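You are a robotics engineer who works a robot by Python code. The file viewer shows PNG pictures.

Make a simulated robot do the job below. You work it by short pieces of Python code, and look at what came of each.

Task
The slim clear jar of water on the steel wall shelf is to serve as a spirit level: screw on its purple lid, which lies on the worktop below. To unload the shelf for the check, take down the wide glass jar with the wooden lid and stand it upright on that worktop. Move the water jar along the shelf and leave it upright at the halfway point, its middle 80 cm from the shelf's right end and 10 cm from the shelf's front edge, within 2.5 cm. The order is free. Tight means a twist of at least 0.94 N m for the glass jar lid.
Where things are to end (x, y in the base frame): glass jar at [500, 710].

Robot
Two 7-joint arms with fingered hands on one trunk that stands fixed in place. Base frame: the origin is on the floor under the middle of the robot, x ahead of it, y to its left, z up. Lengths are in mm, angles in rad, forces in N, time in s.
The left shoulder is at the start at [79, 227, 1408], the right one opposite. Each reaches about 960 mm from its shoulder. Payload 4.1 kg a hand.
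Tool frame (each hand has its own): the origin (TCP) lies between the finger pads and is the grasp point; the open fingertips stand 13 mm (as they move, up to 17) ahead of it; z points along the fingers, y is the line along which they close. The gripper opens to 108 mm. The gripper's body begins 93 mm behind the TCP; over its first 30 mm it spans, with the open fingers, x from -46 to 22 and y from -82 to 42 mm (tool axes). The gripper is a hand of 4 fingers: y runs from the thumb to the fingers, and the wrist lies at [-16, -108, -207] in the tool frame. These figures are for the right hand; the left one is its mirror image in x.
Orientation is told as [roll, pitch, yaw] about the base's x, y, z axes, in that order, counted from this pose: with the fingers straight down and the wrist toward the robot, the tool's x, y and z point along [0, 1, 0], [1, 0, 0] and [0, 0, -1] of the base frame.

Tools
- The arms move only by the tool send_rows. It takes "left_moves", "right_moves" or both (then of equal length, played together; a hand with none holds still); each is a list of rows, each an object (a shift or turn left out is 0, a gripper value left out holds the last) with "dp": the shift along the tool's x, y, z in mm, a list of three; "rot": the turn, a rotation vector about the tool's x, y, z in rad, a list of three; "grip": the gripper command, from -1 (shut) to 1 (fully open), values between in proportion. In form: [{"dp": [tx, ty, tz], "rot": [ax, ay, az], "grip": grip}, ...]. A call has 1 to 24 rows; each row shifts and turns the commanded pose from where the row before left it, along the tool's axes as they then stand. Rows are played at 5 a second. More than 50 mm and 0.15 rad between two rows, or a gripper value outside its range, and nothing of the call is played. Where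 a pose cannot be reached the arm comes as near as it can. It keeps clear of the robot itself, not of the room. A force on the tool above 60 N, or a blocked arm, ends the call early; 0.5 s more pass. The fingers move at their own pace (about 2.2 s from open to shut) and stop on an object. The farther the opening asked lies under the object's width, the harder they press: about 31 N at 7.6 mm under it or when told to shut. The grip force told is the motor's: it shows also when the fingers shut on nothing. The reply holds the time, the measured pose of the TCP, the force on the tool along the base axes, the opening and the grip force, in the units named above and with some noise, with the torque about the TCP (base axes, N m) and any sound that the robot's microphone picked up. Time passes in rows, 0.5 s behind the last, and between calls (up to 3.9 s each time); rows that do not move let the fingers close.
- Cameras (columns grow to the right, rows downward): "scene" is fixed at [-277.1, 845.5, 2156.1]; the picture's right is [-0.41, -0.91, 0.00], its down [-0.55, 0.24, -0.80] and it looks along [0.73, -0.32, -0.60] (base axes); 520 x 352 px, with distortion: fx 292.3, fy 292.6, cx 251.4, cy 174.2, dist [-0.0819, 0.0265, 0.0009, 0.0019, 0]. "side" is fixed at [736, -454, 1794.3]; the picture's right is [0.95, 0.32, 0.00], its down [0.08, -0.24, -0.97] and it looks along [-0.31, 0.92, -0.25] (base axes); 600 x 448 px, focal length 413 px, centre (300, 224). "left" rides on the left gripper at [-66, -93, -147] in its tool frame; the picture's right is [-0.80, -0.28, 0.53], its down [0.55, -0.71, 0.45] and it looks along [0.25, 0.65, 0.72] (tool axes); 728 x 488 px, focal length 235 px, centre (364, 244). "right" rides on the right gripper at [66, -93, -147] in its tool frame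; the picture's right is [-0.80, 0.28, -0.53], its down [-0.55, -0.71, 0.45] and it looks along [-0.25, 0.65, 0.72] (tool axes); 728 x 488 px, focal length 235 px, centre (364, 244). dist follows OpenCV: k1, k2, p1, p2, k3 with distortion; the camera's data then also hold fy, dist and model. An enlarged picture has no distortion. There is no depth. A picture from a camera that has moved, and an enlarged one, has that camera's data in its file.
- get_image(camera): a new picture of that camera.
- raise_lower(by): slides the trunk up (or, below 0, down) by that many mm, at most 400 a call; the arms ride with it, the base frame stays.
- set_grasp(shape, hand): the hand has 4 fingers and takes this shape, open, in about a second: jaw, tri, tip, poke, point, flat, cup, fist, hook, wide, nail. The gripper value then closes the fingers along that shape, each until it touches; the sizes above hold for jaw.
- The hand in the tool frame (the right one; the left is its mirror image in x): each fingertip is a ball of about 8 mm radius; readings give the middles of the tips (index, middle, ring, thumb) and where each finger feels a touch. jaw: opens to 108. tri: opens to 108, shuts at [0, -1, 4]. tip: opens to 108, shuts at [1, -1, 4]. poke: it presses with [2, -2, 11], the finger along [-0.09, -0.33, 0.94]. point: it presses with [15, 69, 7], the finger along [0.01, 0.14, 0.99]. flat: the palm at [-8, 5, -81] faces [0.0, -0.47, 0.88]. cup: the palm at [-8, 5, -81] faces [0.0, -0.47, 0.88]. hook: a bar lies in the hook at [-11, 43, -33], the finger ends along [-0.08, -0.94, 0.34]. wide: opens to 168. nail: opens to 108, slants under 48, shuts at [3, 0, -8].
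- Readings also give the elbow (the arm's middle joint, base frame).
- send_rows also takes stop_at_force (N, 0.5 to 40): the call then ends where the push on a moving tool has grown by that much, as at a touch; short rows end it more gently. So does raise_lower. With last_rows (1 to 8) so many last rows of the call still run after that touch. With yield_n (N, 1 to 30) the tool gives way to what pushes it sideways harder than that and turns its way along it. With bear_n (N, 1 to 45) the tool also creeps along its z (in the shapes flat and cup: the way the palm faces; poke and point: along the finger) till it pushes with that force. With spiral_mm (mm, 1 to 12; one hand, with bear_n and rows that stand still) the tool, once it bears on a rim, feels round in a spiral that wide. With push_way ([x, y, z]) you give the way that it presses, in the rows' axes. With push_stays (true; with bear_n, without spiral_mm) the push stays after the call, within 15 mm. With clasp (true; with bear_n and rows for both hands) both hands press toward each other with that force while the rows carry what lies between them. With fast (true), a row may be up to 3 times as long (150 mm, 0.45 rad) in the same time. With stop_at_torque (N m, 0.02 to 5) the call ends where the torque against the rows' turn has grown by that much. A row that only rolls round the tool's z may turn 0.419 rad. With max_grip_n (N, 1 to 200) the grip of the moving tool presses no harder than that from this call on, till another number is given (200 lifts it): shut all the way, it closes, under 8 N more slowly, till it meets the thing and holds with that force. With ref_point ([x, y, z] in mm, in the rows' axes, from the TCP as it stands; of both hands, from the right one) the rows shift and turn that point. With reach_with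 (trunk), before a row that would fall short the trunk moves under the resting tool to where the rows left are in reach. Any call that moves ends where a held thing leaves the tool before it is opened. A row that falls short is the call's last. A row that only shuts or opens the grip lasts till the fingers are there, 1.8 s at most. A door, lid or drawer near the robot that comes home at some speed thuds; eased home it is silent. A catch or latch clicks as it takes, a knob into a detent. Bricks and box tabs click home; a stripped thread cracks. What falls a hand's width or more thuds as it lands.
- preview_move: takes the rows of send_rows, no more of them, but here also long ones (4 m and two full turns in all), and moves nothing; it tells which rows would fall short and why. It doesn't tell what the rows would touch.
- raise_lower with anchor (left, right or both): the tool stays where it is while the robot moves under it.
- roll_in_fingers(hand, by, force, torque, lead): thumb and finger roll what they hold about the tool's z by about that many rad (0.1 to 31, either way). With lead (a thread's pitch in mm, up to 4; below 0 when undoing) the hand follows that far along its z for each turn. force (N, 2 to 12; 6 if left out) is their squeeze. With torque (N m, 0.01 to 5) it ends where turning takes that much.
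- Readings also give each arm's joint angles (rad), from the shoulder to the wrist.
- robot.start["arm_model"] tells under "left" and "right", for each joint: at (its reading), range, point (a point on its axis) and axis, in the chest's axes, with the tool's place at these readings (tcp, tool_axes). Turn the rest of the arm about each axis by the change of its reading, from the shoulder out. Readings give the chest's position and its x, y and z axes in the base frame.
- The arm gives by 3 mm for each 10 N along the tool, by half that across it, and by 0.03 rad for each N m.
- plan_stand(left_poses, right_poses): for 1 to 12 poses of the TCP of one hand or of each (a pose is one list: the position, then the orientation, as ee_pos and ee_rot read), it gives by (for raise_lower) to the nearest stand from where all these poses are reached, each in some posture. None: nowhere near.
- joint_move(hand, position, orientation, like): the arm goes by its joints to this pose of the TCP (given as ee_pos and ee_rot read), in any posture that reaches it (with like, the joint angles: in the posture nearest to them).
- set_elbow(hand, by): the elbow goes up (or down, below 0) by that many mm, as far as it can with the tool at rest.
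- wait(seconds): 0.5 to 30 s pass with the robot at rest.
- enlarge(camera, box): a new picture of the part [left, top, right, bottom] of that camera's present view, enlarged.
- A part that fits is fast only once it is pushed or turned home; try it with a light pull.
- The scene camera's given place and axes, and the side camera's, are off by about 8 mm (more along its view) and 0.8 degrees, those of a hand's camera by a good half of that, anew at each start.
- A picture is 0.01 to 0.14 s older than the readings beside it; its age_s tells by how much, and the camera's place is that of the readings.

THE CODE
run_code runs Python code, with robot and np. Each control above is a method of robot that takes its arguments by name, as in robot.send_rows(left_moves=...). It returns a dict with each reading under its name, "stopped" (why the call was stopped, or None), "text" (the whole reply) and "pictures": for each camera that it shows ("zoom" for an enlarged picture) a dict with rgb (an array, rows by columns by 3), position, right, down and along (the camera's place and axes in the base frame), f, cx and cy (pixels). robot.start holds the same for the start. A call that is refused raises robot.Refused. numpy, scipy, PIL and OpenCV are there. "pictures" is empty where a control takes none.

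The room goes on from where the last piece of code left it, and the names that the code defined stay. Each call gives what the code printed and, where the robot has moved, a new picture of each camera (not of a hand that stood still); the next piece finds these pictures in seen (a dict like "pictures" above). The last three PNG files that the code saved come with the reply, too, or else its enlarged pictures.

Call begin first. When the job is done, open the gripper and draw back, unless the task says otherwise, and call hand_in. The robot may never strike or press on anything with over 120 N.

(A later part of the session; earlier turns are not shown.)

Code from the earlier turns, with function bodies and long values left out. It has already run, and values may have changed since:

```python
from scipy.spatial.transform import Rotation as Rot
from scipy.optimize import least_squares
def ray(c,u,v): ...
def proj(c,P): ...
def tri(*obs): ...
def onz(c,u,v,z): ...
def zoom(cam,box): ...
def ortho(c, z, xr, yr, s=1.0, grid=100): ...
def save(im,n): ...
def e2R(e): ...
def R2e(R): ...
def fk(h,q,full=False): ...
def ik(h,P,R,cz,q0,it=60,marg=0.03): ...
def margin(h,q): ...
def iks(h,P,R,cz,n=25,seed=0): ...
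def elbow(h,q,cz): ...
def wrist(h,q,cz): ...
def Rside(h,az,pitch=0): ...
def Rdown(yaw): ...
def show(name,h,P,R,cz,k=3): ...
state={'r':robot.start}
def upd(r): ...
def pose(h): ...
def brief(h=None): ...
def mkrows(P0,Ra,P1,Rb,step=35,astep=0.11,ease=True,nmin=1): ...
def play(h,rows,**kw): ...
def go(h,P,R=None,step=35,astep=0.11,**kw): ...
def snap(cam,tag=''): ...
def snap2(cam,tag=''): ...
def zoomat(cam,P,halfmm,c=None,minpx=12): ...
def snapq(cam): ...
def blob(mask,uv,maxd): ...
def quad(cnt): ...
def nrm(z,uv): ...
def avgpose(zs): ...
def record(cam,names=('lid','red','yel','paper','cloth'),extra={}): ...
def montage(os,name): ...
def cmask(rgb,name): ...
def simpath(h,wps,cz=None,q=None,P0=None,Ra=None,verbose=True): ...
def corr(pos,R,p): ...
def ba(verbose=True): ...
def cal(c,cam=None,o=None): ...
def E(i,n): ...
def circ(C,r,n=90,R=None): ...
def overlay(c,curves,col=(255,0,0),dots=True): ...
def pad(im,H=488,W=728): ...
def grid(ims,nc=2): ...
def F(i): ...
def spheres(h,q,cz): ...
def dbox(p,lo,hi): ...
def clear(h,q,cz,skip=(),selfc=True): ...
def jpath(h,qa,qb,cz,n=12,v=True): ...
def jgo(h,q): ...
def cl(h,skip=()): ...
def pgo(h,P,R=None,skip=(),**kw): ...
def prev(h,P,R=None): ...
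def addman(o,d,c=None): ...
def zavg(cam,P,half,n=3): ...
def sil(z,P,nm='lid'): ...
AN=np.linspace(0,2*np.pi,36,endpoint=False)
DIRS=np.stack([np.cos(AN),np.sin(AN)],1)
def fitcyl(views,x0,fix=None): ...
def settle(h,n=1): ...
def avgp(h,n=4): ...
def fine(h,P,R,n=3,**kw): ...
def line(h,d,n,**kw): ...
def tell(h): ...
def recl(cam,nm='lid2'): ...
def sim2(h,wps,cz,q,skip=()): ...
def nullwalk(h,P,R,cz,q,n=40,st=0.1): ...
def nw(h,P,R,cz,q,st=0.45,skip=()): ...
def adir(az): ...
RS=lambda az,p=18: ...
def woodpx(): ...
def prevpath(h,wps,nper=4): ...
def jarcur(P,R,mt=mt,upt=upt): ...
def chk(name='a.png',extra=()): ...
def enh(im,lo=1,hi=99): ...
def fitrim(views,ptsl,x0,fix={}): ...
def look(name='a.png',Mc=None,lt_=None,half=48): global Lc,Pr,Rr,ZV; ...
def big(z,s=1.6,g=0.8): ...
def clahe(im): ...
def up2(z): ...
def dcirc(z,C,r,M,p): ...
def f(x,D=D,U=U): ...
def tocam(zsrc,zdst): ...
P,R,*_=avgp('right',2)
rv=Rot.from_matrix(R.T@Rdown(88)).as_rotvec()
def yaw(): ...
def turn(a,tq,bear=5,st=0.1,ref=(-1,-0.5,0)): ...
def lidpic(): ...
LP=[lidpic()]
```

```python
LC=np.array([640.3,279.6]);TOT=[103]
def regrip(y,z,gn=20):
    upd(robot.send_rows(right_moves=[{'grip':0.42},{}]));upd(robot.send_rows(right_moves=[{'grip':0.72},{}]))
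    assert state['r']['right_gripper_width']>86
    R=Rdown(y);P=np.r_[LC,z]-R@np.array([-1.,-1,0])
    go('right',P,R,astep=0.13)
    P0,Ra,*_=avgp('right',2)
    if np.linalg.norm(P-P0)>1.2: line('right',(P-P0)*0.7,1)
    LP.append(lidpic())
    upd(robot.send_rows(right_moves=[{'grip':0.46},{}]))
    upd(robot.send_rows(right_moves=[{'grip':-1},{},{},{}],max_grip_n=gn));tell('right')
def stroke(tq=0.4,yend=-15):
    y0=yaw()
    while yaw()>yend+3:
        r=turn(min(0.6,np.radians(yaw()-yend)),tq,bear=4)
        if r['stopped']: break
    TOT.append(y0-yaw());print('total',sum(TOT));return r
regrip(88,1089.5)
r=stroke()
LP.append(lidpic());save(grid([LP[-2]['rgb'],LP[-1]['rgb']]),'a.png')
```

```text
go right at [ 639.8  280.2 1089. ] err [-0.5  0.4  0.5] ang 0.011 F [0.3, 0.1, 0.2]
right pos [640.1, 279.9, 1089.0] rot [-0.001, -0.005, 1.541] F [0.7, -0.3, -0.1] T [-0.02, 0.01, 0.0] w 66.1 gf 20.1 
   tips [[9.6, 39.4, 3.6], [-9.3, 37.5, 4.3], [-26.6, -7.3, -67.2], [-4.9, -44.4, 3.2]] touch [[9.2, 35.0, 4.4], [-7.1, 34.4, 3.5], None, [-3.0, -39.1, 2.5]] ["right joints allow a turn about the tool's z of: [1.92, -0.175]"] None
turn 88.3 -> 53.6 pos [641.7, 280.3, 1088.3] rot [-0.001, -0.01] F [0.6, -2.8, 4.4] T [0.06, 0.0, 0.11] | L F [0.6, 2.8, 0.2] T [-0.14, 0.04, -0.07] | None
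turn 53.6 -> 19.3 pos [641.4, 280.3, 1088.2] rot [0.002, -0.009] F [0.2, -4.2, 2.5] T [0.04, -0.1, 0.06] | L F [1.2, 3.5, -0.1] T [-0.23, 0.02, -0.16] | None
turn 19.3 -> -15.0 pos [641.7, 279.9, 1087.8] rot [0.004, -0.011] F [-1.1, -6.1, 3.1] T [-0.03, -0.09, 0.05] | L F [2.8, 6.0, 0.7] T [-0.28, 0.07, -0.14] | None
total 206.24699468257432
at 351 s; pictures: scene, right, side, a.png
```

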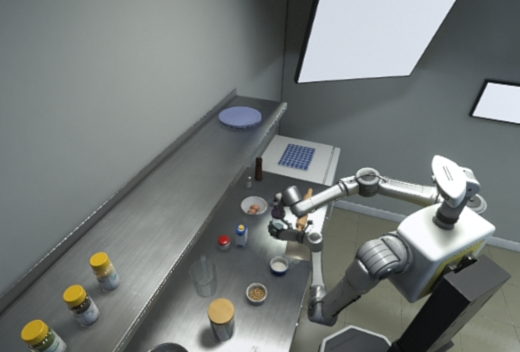

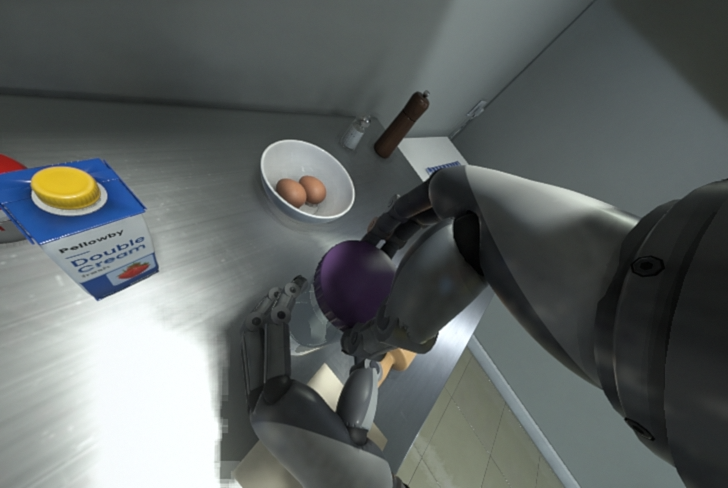

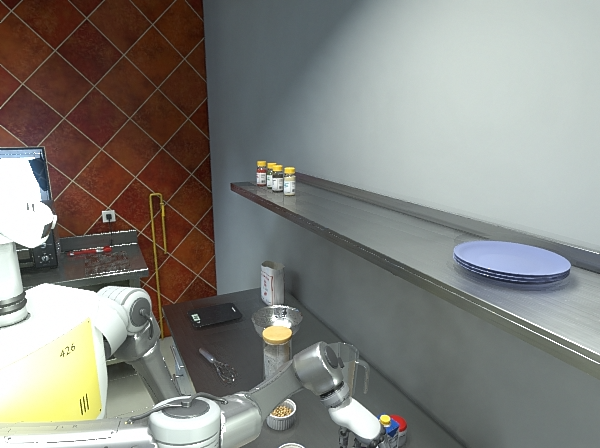

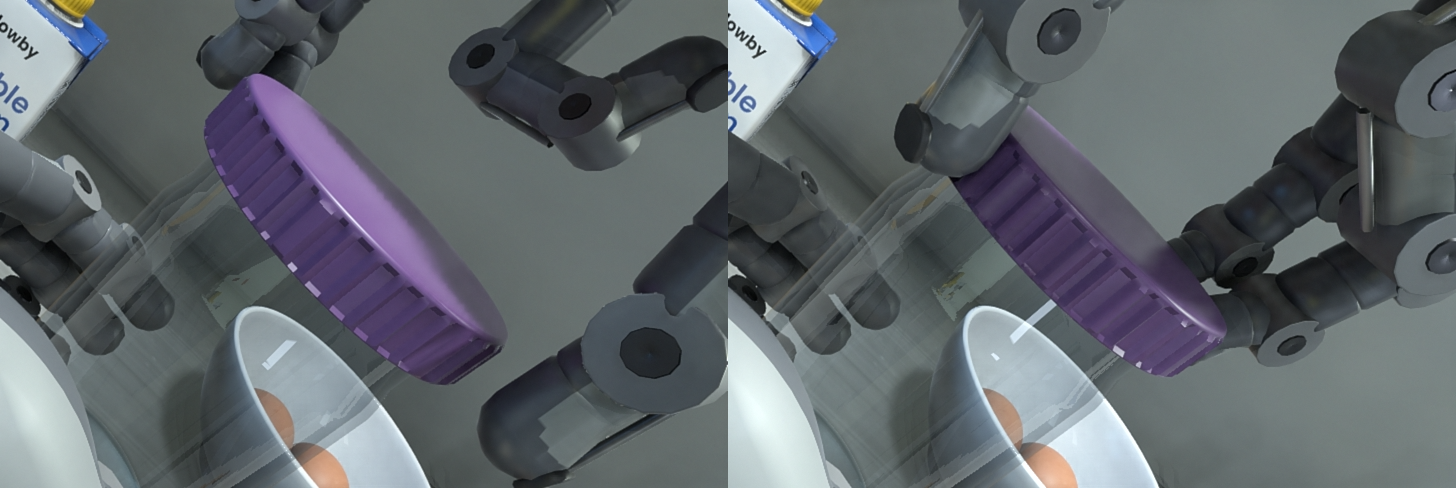

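```python
REF=[0.0,-1.8,0]
def stroke(tq=0.4,yend=-15):
    y0=yaw()
    while yaw()>yend+3:
        r=turn(min(0.6,np.radians(yaw()-yend)),tq,bear=3,st=0.075,ref=REF)
        if r['stopped']: break
    TOT.append(y0-yaw());print('total',sum(TOT));return r
LC=np.array([641.0,279.6])
regrip(88,1088,gn=200)
r=stroke()
LP.append(lidpic());save(grid([LP[-2]['rgb'],LP[-1]['rgb']]),'a.png');tell('left')
```

```text
go right at [ 641.3  282.5 1087. ] err [-1.3 -1.9  1. ] ang 0.012 F [-0.5, 0.5, 0.2]
right pos [640.6, 280.3, 1087.7] rot [0.007, -0.005, 1.54] F [0.3, -0.3, 0.5] T [-0.02, -0.01, 0.06] w 61.0 gf 31.2 
   tips [[10.3, 38.6, 3.4], [-10.3, 37.1, 4.4], [-26.9, -7.7, -66.6], [-5.6, -45.2, 2.8]] touch [[9.2, 33.8, 4.4], [-9.1, 31.9, 4.5], None, [-4.3, -39.6, 2.7]] ["right joints allow a turn about the tool's z of: [1.92, -0.175]"] None
turn 88.2 -> 53.9 pos [640.0, 279.6, 1086.2] rot [0.005, -0.005] F [1.8, -2.1, 3.3] T [0.05, -0.07, 0.1] | L F [0.3, 2.3, 0.9] T [-0.1, 0.05, -0.09] | None
turn 53.9 -> 22.5 pos [641.9, 279.0, 1086.9] rot [0.004, -0.003] F [0.1, -2.1, 1.1] T [0.01, -0.03, 0.25] | L F [0.8, 2.9, 1.5] T [0.0, 0.05, -0.27] | stopped in row 8 (right hand): the torque grew by the amount asked; the commanded pose is now the measured one
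total 272.02254956359286
left pos [644.5, 280.7, 1011.5] rot [-1.343, 0.007, 1.488] F [0.8, 2.9, 1.5] T [0.0, 0.05, -0.27] w 47.9 gf 30.9 
   tips [[-9.5, 32.2, 4.4], [9.0, 34.0, 5.2], [27.5, 35.5, -0.9], [3.3, -39.3, 1.5]] touch [[-8.8, 28.2, 2.1], [10.0, 30.0, 2.7], [26.8, 30.9, -0.2], [4.2, -33.3, 2.3]] ["right joints allow a turn about the tool's z of: [0.873, -1.396]"] stopped in row 8 (right hand): the torque grew by the amount asked; the commanded pose is now the measured one
at 368 s; pictures: scene, right, side, a.png
```

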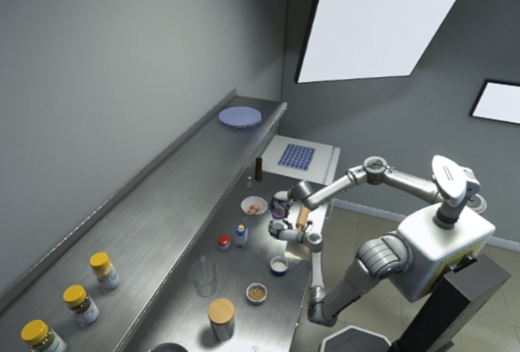

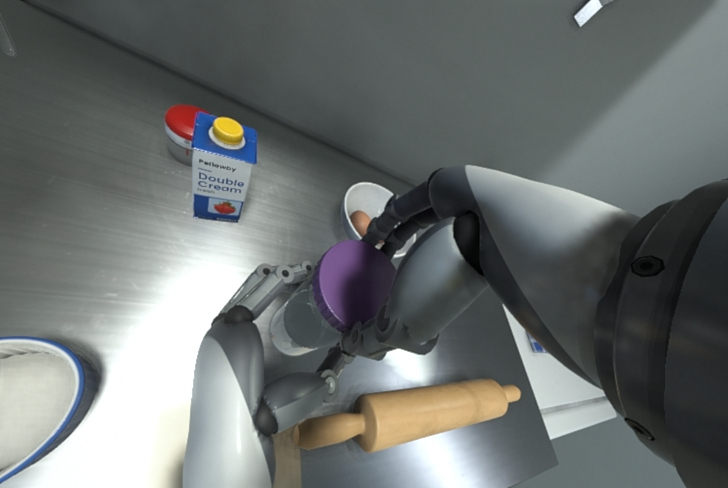

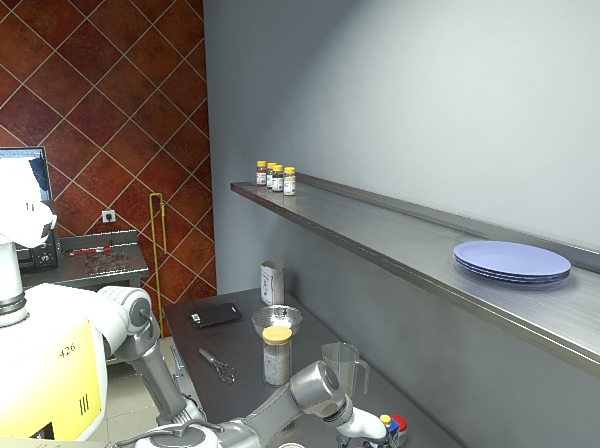

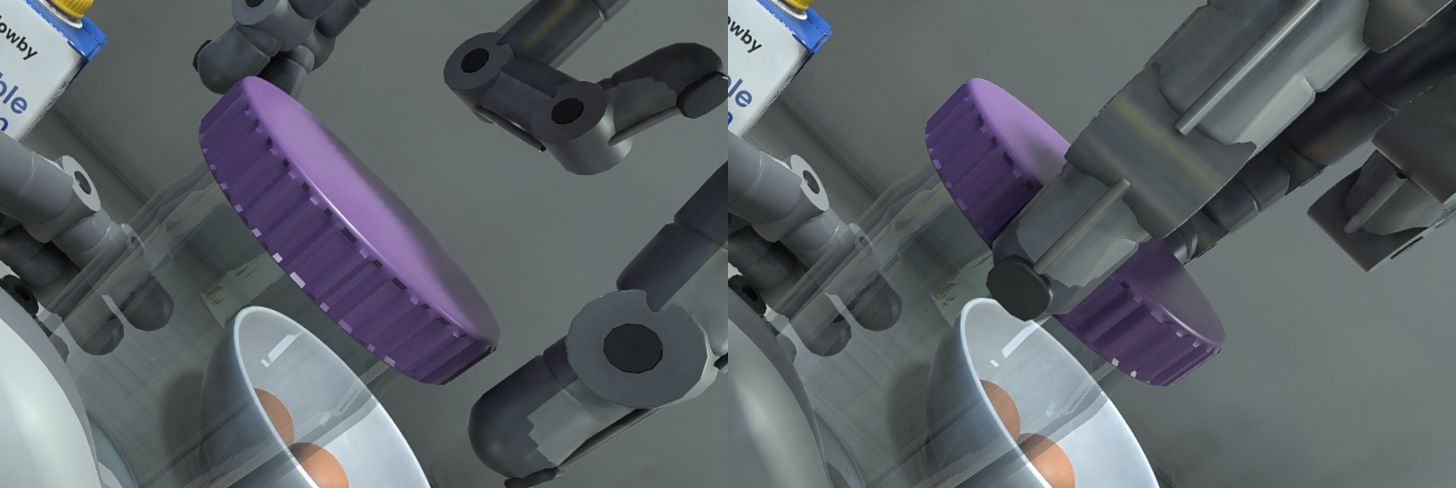

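```python
def tight(a):
    r=upd(robot.send_rows(right_moves=[{'rot':[0,0,a/2]},{'rot':[0,0,a/2]}],ref_point=REF))
    print('yaw %.1f'%yaw(),'R T',r['right_ft_torque'],'F',r['right_wrist_force'],'| L T',r['left_ft_torque'],'F',r['left_wrist_force'],'Lyaw %.3f'%r['left_ee_rot'][2],'gf',r['right_grip_force'],r['left_grip_force'],r['stopped'],[l for l in r['text'].split('\n') if not l.startswith(('time','left','right','trunk','chest'))])
    return r['right_ft_torque'][2]
for k in range(9):
    t=tight(0.035)
    if t>0.8 or state['r']['stopped']: break
tell('right');tell('left');LP.append(lidpic());save(LP[-1]['rgb'],'a.png')
```

```text
yaw 20.9 R T [0.01, -0.03, 0.43] F [-0.8, -3.2, 1.2] | L T [-0.09, 0.07, -0.48] F [-0.6, 3.7, 0.7] Lyaw 1.483 gf 31.4 30.8 None []
yaw 19.1 R T [-0.03, -0.06, 0.69] F [0.3, -4.2, 1.4] | L T [-0.14, 0.09, -0.65] F [-0.8, 4.3, 1.3] Lyaw 1.476 gf 31.3 30.9 None []
yaw 17.7 R T [-0.01, -0.01, 0.76] F [0.8, -4.2, 0.7] | L T [-0.14, 0.09, -0.73] F [-0.3, 3.7, 1.2] Lyaw 1.475 gf 31.0 30.5 None []
yaw 15.2 R T [-0.02, 0.04, 0.65] F [-2.0, -3.1, 0.8] | L T [-0.08, 0.09, -0.65] F [1.5, 2.5, 0.9] Lyaw 1.477 gf 31.8 30.8 None []
yaw 13.1 R T [-0.02, 0.11, 0.44] F [-1.7, -2.3, 1.9] | L T [-0.07, 0.13, -0.42] F [3.4, 2.3, 0.6] Lyaw 1.482 gf 31.0 31.1 None []
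yaw 11.1 R T [-0.03, 0.19, 0.49] F [-4.6, -2.9, 0.5] | L T [-0.05, 0.05, -0.48] F [4.4, 2.5, 0.3] Lyaw 1.482 gf 30.6 30.6 None []
yaw 9.0 R T [-0.02, 0.18, 0.56] F [-4.4, -2.1, 1.6] | L T [-0.03, 0.07, -0.51] F [4.7, 2.5, 0.2] Lyaw 1.480 gf 31.2 30.6 None []
yaw 7.4 R T [-0.03, 0.21, 0.58] F [-4.9, -2.5, 2.9] | L T [-0.06, 0.07, -0.59] F [5.3, 2.7, -0.3] Lyaw 1.479 gf 30.3 31.1 None []
yaw 5.7 R T [-0.02, 0.23, 0.68] F [-5.3, -2.9, 1.9] | L T [-0.11, 0.1, -0.73] F [5.9, 3.3, -1.4] Lyaw 1.475 gf 31.4 31.2 None []
right pos [638.6, 280.1, 1086.6] rot [0.004, 0.005, 0.099] F [-5.3, -2.9, 1.9] T [-0.02, 0.23, 0.68] w 61.3 gf 31.4 
   tips [[10.4, 35.9, 4.3], [-7.3, 35.8, 4.0], [-27.2, -3.7, -71.4], [-5.1, -47.3, 2.8]] touch [[8.2, 31.7, 3.5], [-8.9, 30.8, 4.7], None, [-4.0, -42.0, 3.4]] ["right joints allow a turn about the tool's z of: [0.524, -1.745]"] None
left pos [646.7, 278.5, 1011.2] rot [-1.343, 0.008, 1.475] F [5.9, 3.3, -1.4] T [-0.11, 0.1, -0.73] w 48.0 gf 31.2 
   tips [[-9.0, 28.8, 4.6], [9.0, 33.5, 3.4], [26.9, 35.3, -0.3], [2.6, -35.3, 1.4]] touch [[-9.2, 29.3, -2.7], [9.2, 29.3, 0.3], [26.8, 29.6, -1.6], [4.2, -30.8, -0.8]] ["right joints allow a turn about the tool's z of: [0.524, -1.745]"] None
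at 376 s; pictures: scene, right, side, a.png
```

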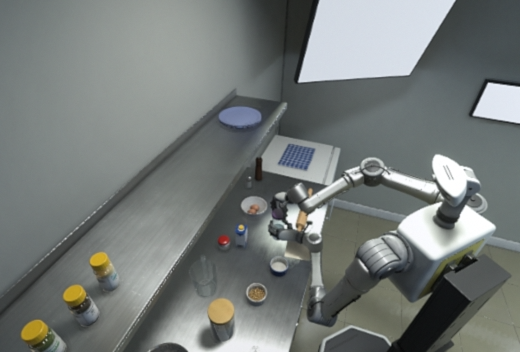

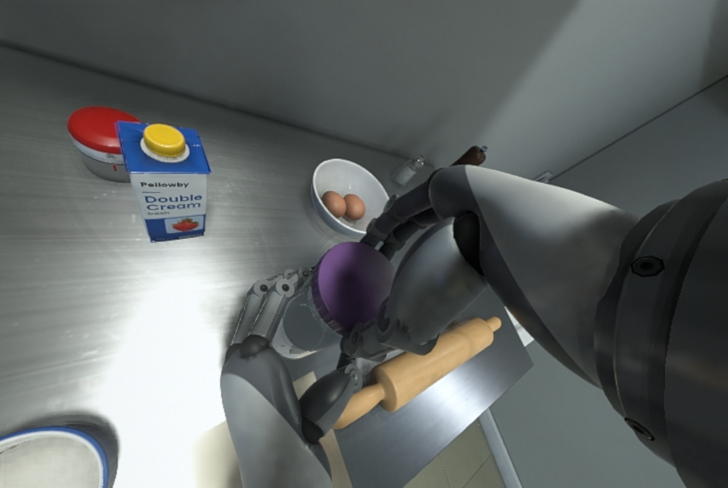

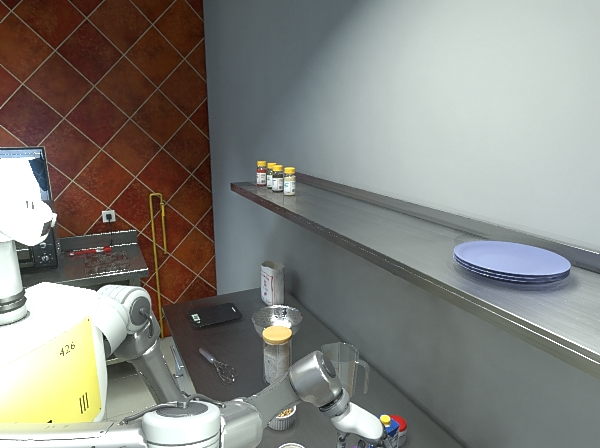

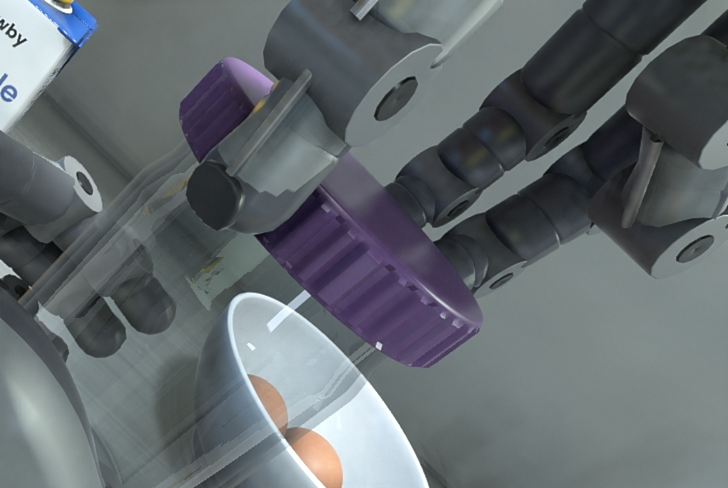

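```python
for k in range(4):
    t=tight(-0.025)
    if t<0.15: break
upd(robot.send_rows(left_moves=[{'grip':-1},{},{}],max_grip_n=6))
for g in (0.2,0.35,0.6): upd(robot.send_rows(left_moves=[{'grip':g},{}]))
tell('left');tell('right')
for g in (0.42,0.72): upd(robot.send_rows(right_moves=[{'grip':g},{}]))
tell('right')
Pr,Rr,*_=avgp('right',2);Lg=np.array([640,280,1083.])
zr=zavg('right',Lg,55,2);zl=zavg('left',Lg-[0,0,40],90,2);zc=zavg('scene',Lg-[0,0,60],110,1)
cur=[circ(Lg+[0,0,7.5],36.3,40),circ(Lg-[0,0,7.5],36.3,40),circ([640,280,918],33,40)]
save(grid([overlay(z,cur) for z in (zr,zl,zc)]),'a.png')
```

```text
yaw 6.6 R T [-0.03, 0.17, 0.48] F [-4.5, -2.3, 1.0] | L T [-0.13, 0.09, -0.53] F [5.7, 2.1, -0.7] Lyaw 1.479 gf 31.0 30.7 None []
yaw 7.7 R T [-0.02, 0.18, 0.49] F [-5.0, -1.0, 2.0] | L T [-0.08, 0.09, -0.49] F [5.1, 2.1, 0.2] Lyaw 1.480 gf 31.1 31.0 None []
yaw 8.8 R T [-0.01, 0.13, 0.32] F [-4.2, -1.1, -0.2] | L T [-0.05, 0.06, -0.35] F [5.2, 0.4, 0.4] Lyaw 1.485 gf 30.5 31.0 None []
yaw 10.3 R T [-0.05, 0.1, 0.1] F [-4.8, -1.9, 1.7] | L T [0.0, 0.1, -0.15] F [5.5, 1.3, -0.7] Lyaw 1.491 gf 30.5 30.6 None []
left pos [646.5, 280.1, 1010.8] rot [-1.34, 0.007, 1.489] F [-0.3, 0.6, 0.1] T [0.01, 0.01, 0.01] w 86.4 gf 0.1 
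   tips [[-8.8, 50.9, 5.1], [9.5, 51.5, 3.6], [28.0, 50.8, 1.2], [6.0, -50.1, 2.6]] touch None ["left joints allow a turn about the tool's z of: [4.014, -1.571]"] None
right pos [641.9, 278.0, 1086.4] rot [0.006, 0.005, 0.175] F [-0.9, 0.0, 0.1] T [-0.02, 0.12, 0.02] w 58.1 gf 30.6 
   tips [[8.8, 36.9, 4.0], [-10.1, 34.6, 4.2], [-27.2, -3.7, -71.4], [-4.2, -46.3, 3.0]] touch [[8.0, 32.2, 4.6], [-8.7, 31.9, 3.7], None, [-4.5, -41.2, 1.7]] ["left joints allow a turn about the tool's z of: [4.014, -1.571]"] None
right pos [641.7, 278.9, 1085.8] rot [0.005, 0.003, 0.173] F [0.5, 0.0, 0.0] T [0.0, 0.03, 0.02] w 94.7 gf 0.2 
   tips [[10.2, 53.0, 5.1], [-9.9, 54.5, 4.2], [-27.4, -7.5, -59.8], [-6.3, -54.0, 2.9]] touch None ["right joints allow a turn about the tool's z of: [0.698, -1.571]"] None
at 390 s; pictures: scene, right, left, side, a.png
```

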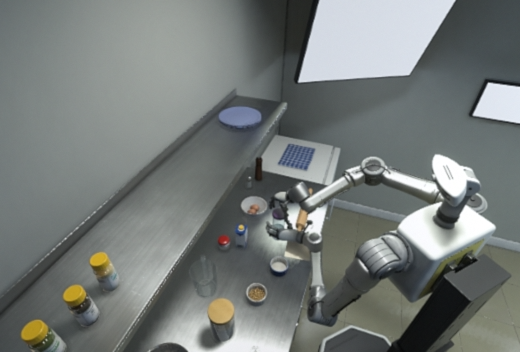

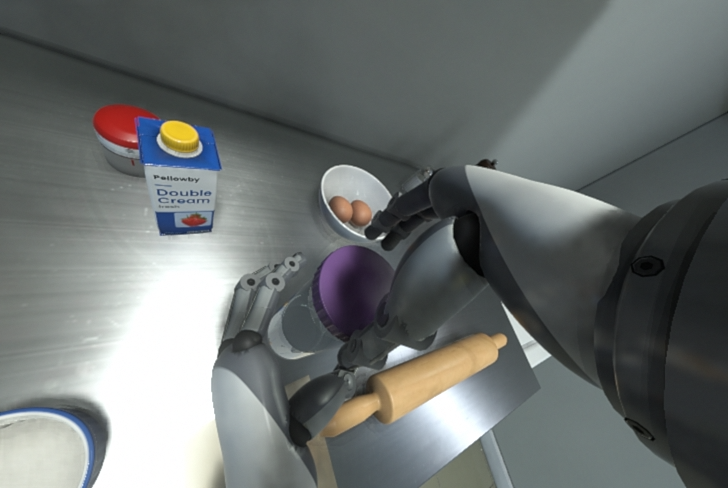

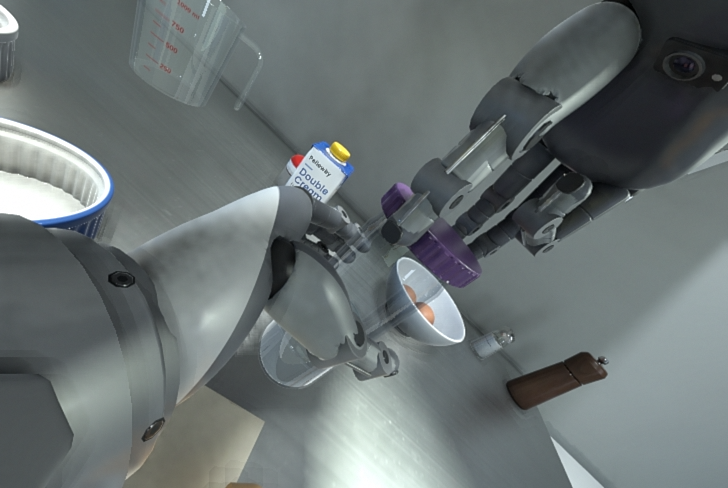

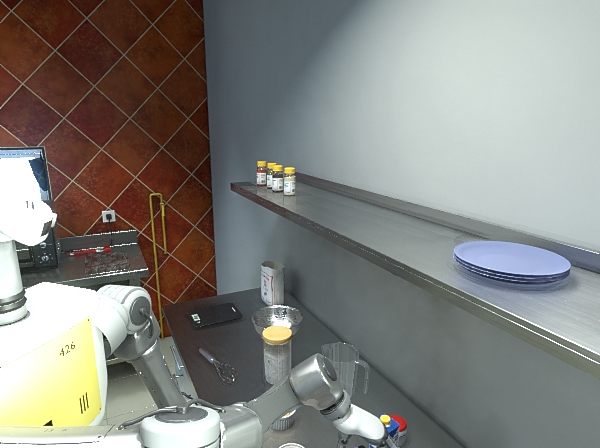

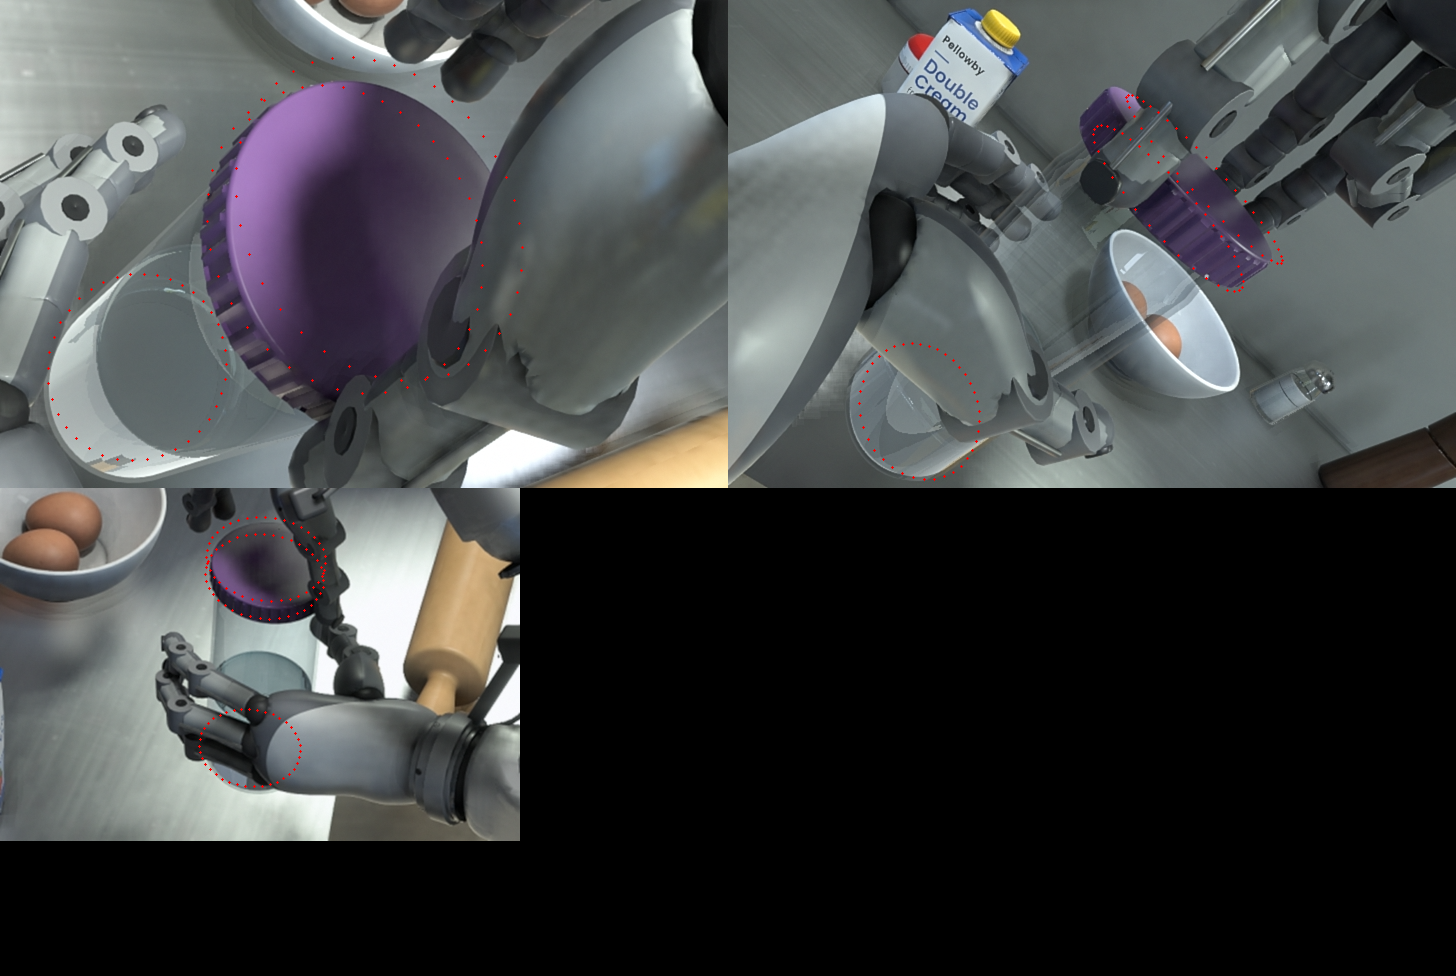

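```python
def findlid(zc=1083.):
    z=zavg('right',np.r_[LC,zc],55,3);h=sil(z,np.r_[LC,zc])
    if h is None: return None
    sel=(np.degrees(AN)>=140)&(np.degrees(AN)<=290);Dd=DIRS[sel]
    def f(x):
        C=np.r_[x,zc];P=np.vstack([circ(C+[0,0,7.2],35.0),circ(C+[0,0,5],36.3),circ(C-[0,0,7],36.3)])
        return ((proj(z,P)@Dd.T).max(0)-(h@Dd.T).max(0)-0.5)*((C-z['position'])@z['along'])/z['f']
    s=least_squares(f,LC.copy(),loss='soft_l1',f_scale=0.4);print('lid at',s.x,'rms',np.sqrt(np.mean(s.fun**2)));return s.x
LC=np.array([636,279.5]);print(findlid())
go('right',[636.5,280,1086.5],Rdown(25),step=5,astep=0.1)
xy=findlid();LC=xy
P0,Ra,*_=avgp('right',2);P=np.r_[LC,1086.5]-Rdown(25)@np.array([-0.5,-1.2,0]);print(P0,P)
line('right',(P-P0),1)
upd(robot.send_rows(right_moves=[{'grip':0.46},{}]))
upd(robot.send_rows(right_moves=[{'grip':-1},{},{},{}],max_grip_n=25));tell('right')
upd(robot.send_rows(left_moves=[{'grip':0.8},{}]))
r=line('left',adir(-4)*45+np.array([0,0,0]),22,stop_at_force=1.8);tell('left');tell('right')
print(state['r']['left_joint angles'],cl('left'))
zr=zavg('right',np.r_[LC,1020],90,1);zc=zavg('scene',np.r_[LC,1020],110,1);save(grid([zr['rgb'],zc['rgb']]),'a.png')
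```

```text
lid at [634.504 277.918] rms 0.17325473279163126
[634.504 277.918]
go right at [ 638.5  280.7 1085.2] err [-2.  -0.7  1.3] ang 0.005 F [-0.4, -0.6, -0.5]
lid at [634.087 278.96 ] rms 0.15216632686537646
[ 638.7  280.5 1085.3] [ 634.963  279.92  1086.5  ]
right pos [634.1, 280.6, 1088.0] rot [-0.003, -0.001, 0.431] F [0.0, -0.1, 0.1] T [-0.01, 0.02, -0.02] w 64.2 gf 24.9 
   tips [[10.0, 41.7, 4.8], [-8.6, 41.7, 4.2], [-27.5, -5.9, -69.7], [-3.6, -41.9, 3.0]] touch [[7.5, 37.2, 5.1], [-8.8, 36.8, 4.0], None, [-4.4, -36.8, 2.8]] ["right joints allow a turn about the tool's z of: [0.873, -0.698]"] None
STOPPED stopped in row 19 (left hand): the force on the tool changed by as much as was asked; the commanded pose now lies on the row's line, as far along as the tool got
left pos [679.3, 277.7, 1011.6] rot [-1.344, -0.002, 1.496] F [-0.7, 0.3, 0.1] T [0.0, 0.02, 0.01] w 96.7 gf 0.1 
   tips [[-9.5, 55.9, 5.4], [10.4, 55.8, 4.5], [28.2, 56.0, 0.6], [7.1, -55.8, 2.9]] touch [None, None, None, [-9.6, -25.2, -71.2]] ["left joints allow a turn about the tool's z of: [4.189, -1.571]"] stopped in row 19 (left hand): the force on the tool changed by as much as was asked; the commanded pose now lies on the row's line, as far along as the tool got
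right pos [634.5, 280.9, 1088.1] rot [-0.003, -0.003, 0.431] F [1.0, 0.1, 0.8] T [0.04, -0.03, -0.02] w 63.3 gf 25.1 
   tips [[9.7, 40.7, 4.5], [-8.6, 41.7, 4.2], [-27.4, -3.9, -71.2], [-3.6, -41.9, 3.0]] touch [[7.4, 37.3, 4.1], [-9.1, 37.0, 4.5], None, [-4.3, -36.0, 2.3]] ["left joints allow a turn about the tool's z of: [4.189, -1.571]"] stopped in row 19 (left hand): the force on the tool changed by as much as was asked; the commanded pose now lies on the row's line, as far along as the tool got
[0.154, 0.246, -0.45, 1.567, -1.072, -1.079, 2.883] (47, 'hand', 'pinh')
at 402 s; pictures: scene, right, left, side, a.png
```

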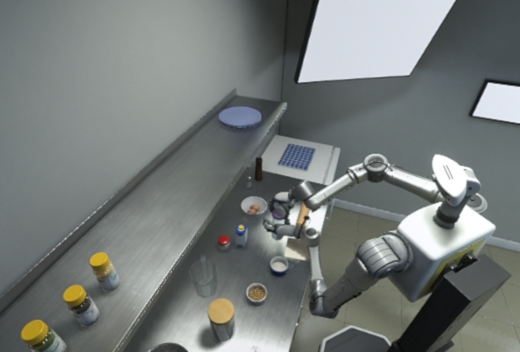

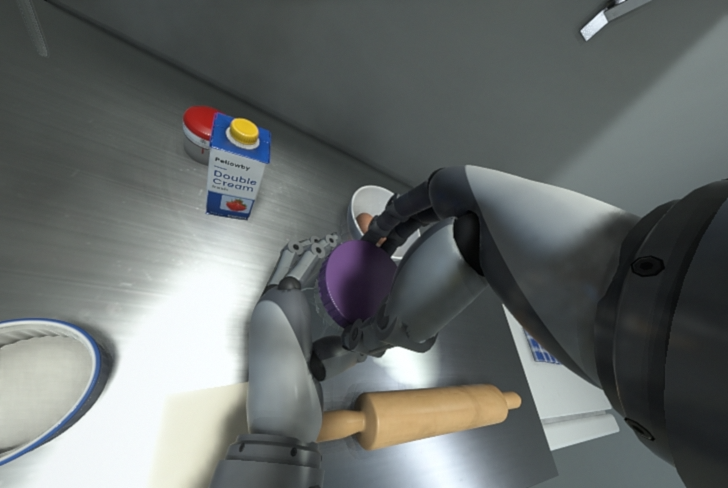

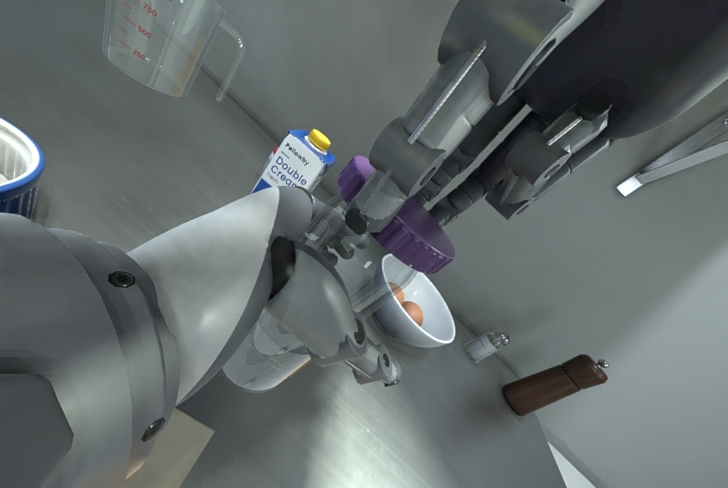

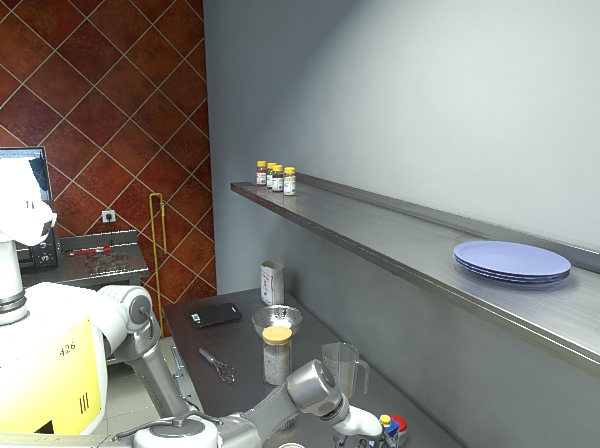

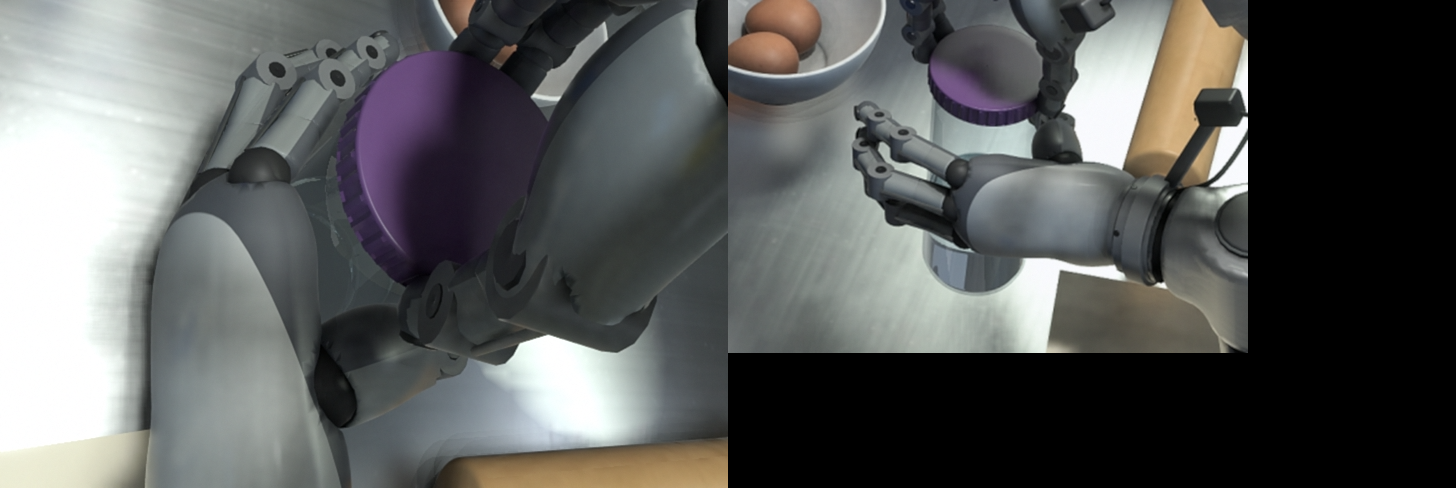

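```python
line('left',-adir(-4)*5,2)
for g in (0.42,0.72): upd(robot.send_rows(right_moves=[{'grip':g},{}]))
for g in (0.55,0.4,0.28):
    upd(robot.send_rows(left_moves=[{'grip':g},{}],max_grip_n=8));tell('left')
upd(robot.send_rows(left_moves=[{'grip':-1},{},{},{}],max_grip_n=8));tell('left')
findlid()
zr=zavg('right',np.r_[LC,1020],90,1);zc=zavg('scene',np.r_[LC,1020],110,1);zl=zavg('left',np.r_[LC,1020],110,1);save(grid([zr['rgb'],zc['rgb'],zl['rgb']]),'a.png')
```

```text
left pos [674.3, 277.9, 1011.3] rot [-1.342, -0.002, 1.496] F [0.5, 0.4, 0.0] T [0.0, 0.02, 0.01] w 83.8 gf 0.0 
   tips [[-7.6, 50.4, 3.4], [9.8, 49.6, 4.7], [28.9, 51.0, 1.3], [5.4, -47.8, 3.0]] touch None ["left joints allow a turn about the tool's z of: [4.189, -1.571]"] None
left pos [674.3, 277.9, 1011.3] rot [-1.342, -0.002, 1.496] F [0.0, -0.2, 0.0] T [0.02, -0.02, -0.02] w 75.3 gf 0.1 
   tips [[-8.4, 43.7, 5.5], [10.4, 45.3, 4.0], [26.0, 45.7, 1.7], [5.1, -42.5, 3.7]] touch None ["left joints allow a turn about the tool's z of: [4.189, -1.571]"] None
left pos [674.3, 277.9, 1011.3] rot [-1.342, -0.002, 1.496] F [-0.6, -0.6, 0.0] T [0.0, -0.02, 0.0] w 70.5 gf 0.0 
   tips [[-7.7, 42.1, 3.8], [9.6, 42.9, 3.6], [26.8, 43.1, 0.8], [5.2, -42.1, 3.4]] touch None ["left joints allow a turn about the tool's z of: [4.189, -1.571]"] None
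left pos [674.6, 277.9, 1011.2] rot [-1.344, -0.001, 1.493] F [0.8, 0.6, -0.1] T [0.01, -0.06, 0.0] w 34.5 gf 2.7 
   tips [[-7.8, 27.1, 4.7], [9.0, 10.5, 5.1], [27.2, 19.9, 0.1], [2.3, -35.5, 3.4]] touch [None, [11.2, 27.9, -24.7], [29.7, 19.7, -8.6], [0.3, -34.4, -38.6]] ["left joints allow a turn about the tool's z of: [4.189, -1.571]"] None
lid at [634.994 280.536] rms 0.16067892018582314
at 411 s; pictures: scene, right, left, side, a.png
```

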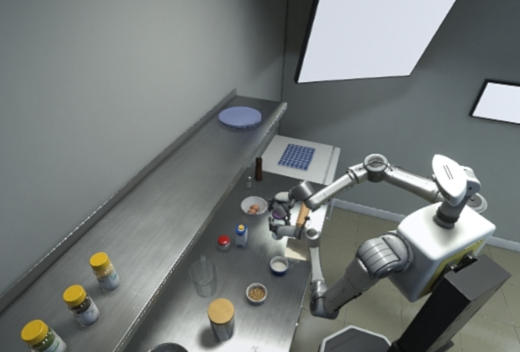

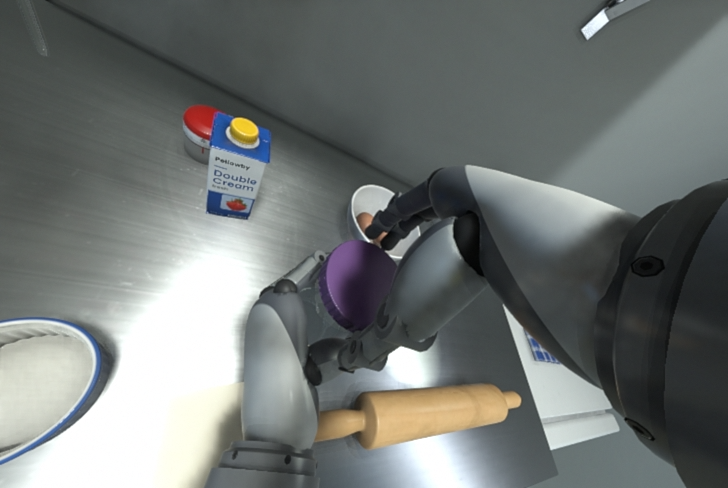

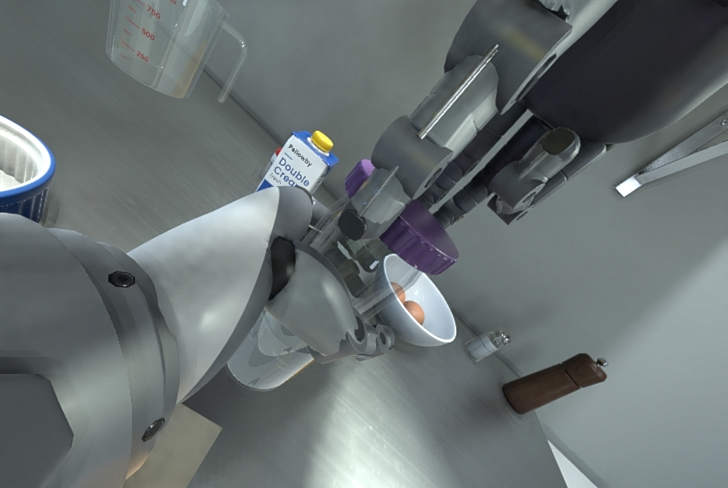

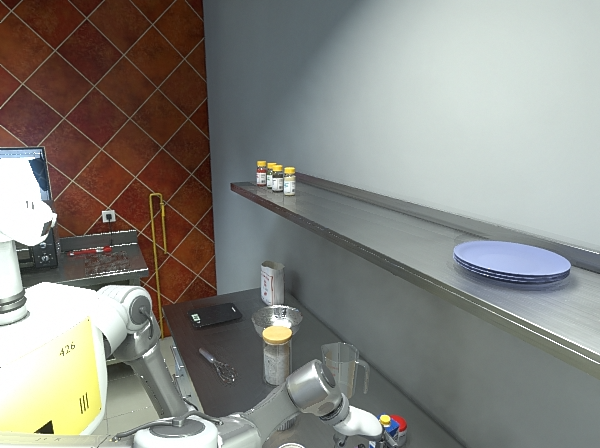

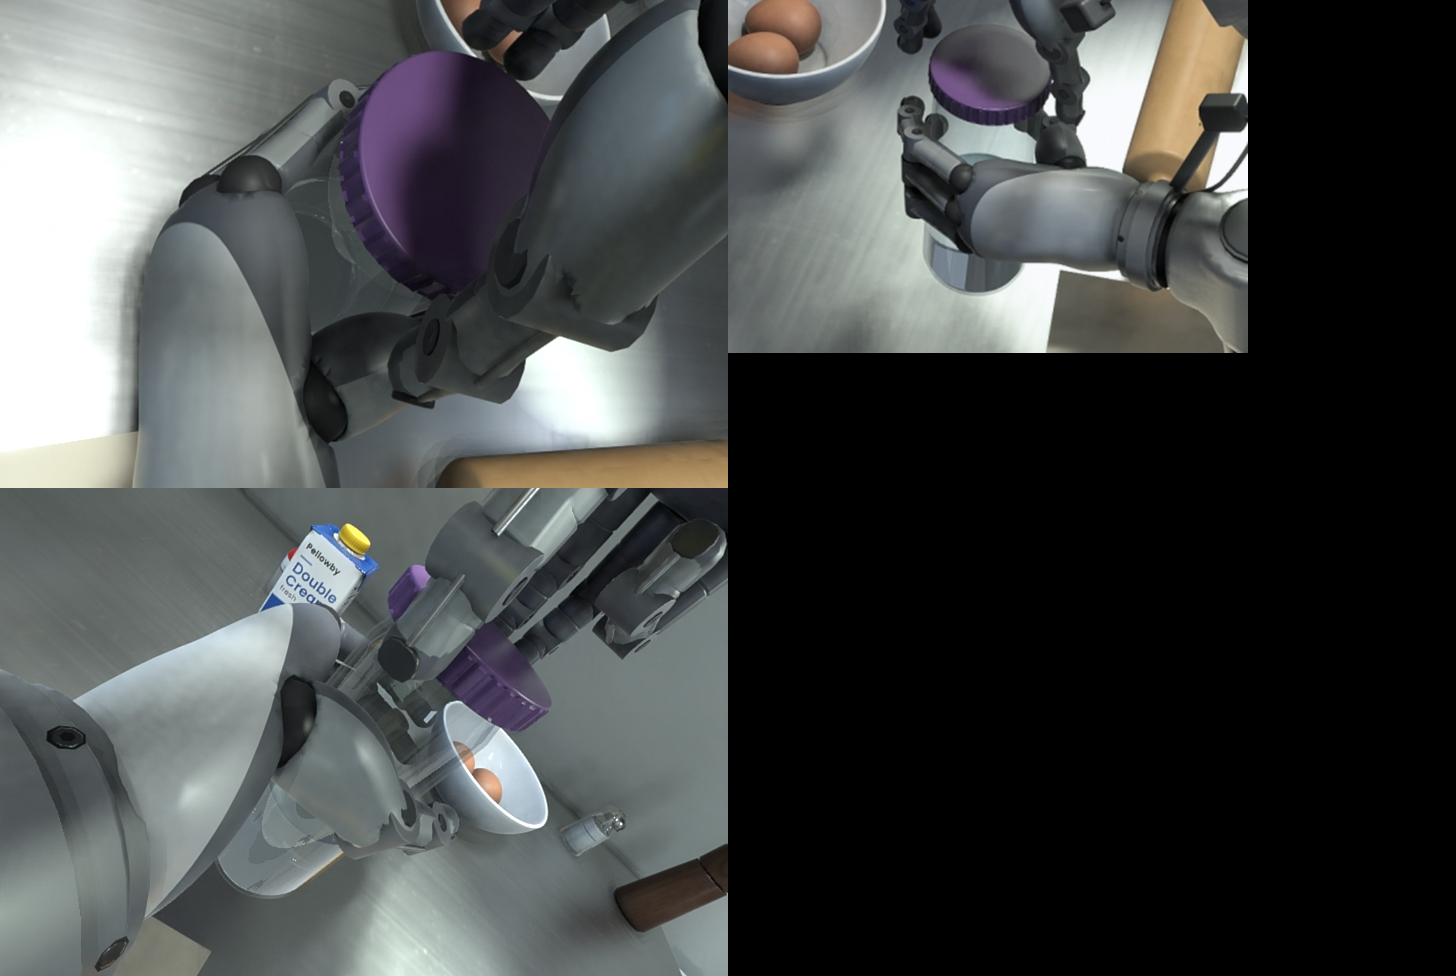

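```python
for gn in (15,200):
    upd(robot.send_rows(left_moves=[{'grip':-1},{},{},{},{}],max_grip_n=gn));tell('left')
upd(robot.wait(seconds=1));tell('left')
xy=findlid()
zr=zavg('right',np.r_[LC,1020],90,1);zc=zavg('scene',np.r_[LC,1020],110,1);save(grid([zr['rgb'],zc['rgb']]),'a.png')
```

```text
left pos [674.5, 277.8, 1011.1] rot [-1.346, -0.002, 1.496] F [0.1, 0.4, -0.2] T [0.04, -0.08, -0.02] w 30.6 gf 15.2 
   tips [[-8.1, 21.4, 3.1], [9.4, 8.9, 3.1], [27.7, 18.6, 0.5], [2.0, -25.4, 2.2]] touch [[-10.1, 30.5, -48.0], [9.4, 27.2, -22.9], [29.0, 21.2, -9.0], [0.7, -34.7, -39.9]] ["left joints allow a turn about the tool's z of: [4.189, -1.571]"] None
left pos [674.4, 278.3, 1013.1] rot [-1.346, 0.0, 1.495] F [-0.6, 0.5, -0.2] T [0.02, -0.17, 0.0] w 28.8 gf 31.0 
   tips [[-8.1, 18.5, 0.8], [9.9, 7.1, 2.5], [26.8, 17.3, -0.8], [0.9, -22.8, 0.3]] touch [[-11.9, 31.8, -47.2], [11.0, 27.4, -22.9], [28.9, 20.6, -10.3], [0.4, -32.3, -32.9]] ["left joints allow a turn about the tool's z of: [4.189, -1.571]"] None
left pos [674.4, 278.2, 1013.1] rot [-1.346, 0.0, 1.495] F [0.5, -0.1, -0.1] T [0.0, -0.18, 0.02] w 28.8 gf 31.2 
   tips [[-7.9, 15.9, 0.4], [9.9, 7.1, 2.5], [26.8, 17.3, -0.8], [0.9, -22.8, 0.3]] touch [[-12.2, 30.9, -47.5], [11.5, 25.6, -23.4], [29.3, 20.0, -9.8], [0.8, -32.1, -32.2]] [] None
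lid at [634.741 282.577] rms 0.12883470427957217
at 415 s; pictures: scene, left, side, a.png
```

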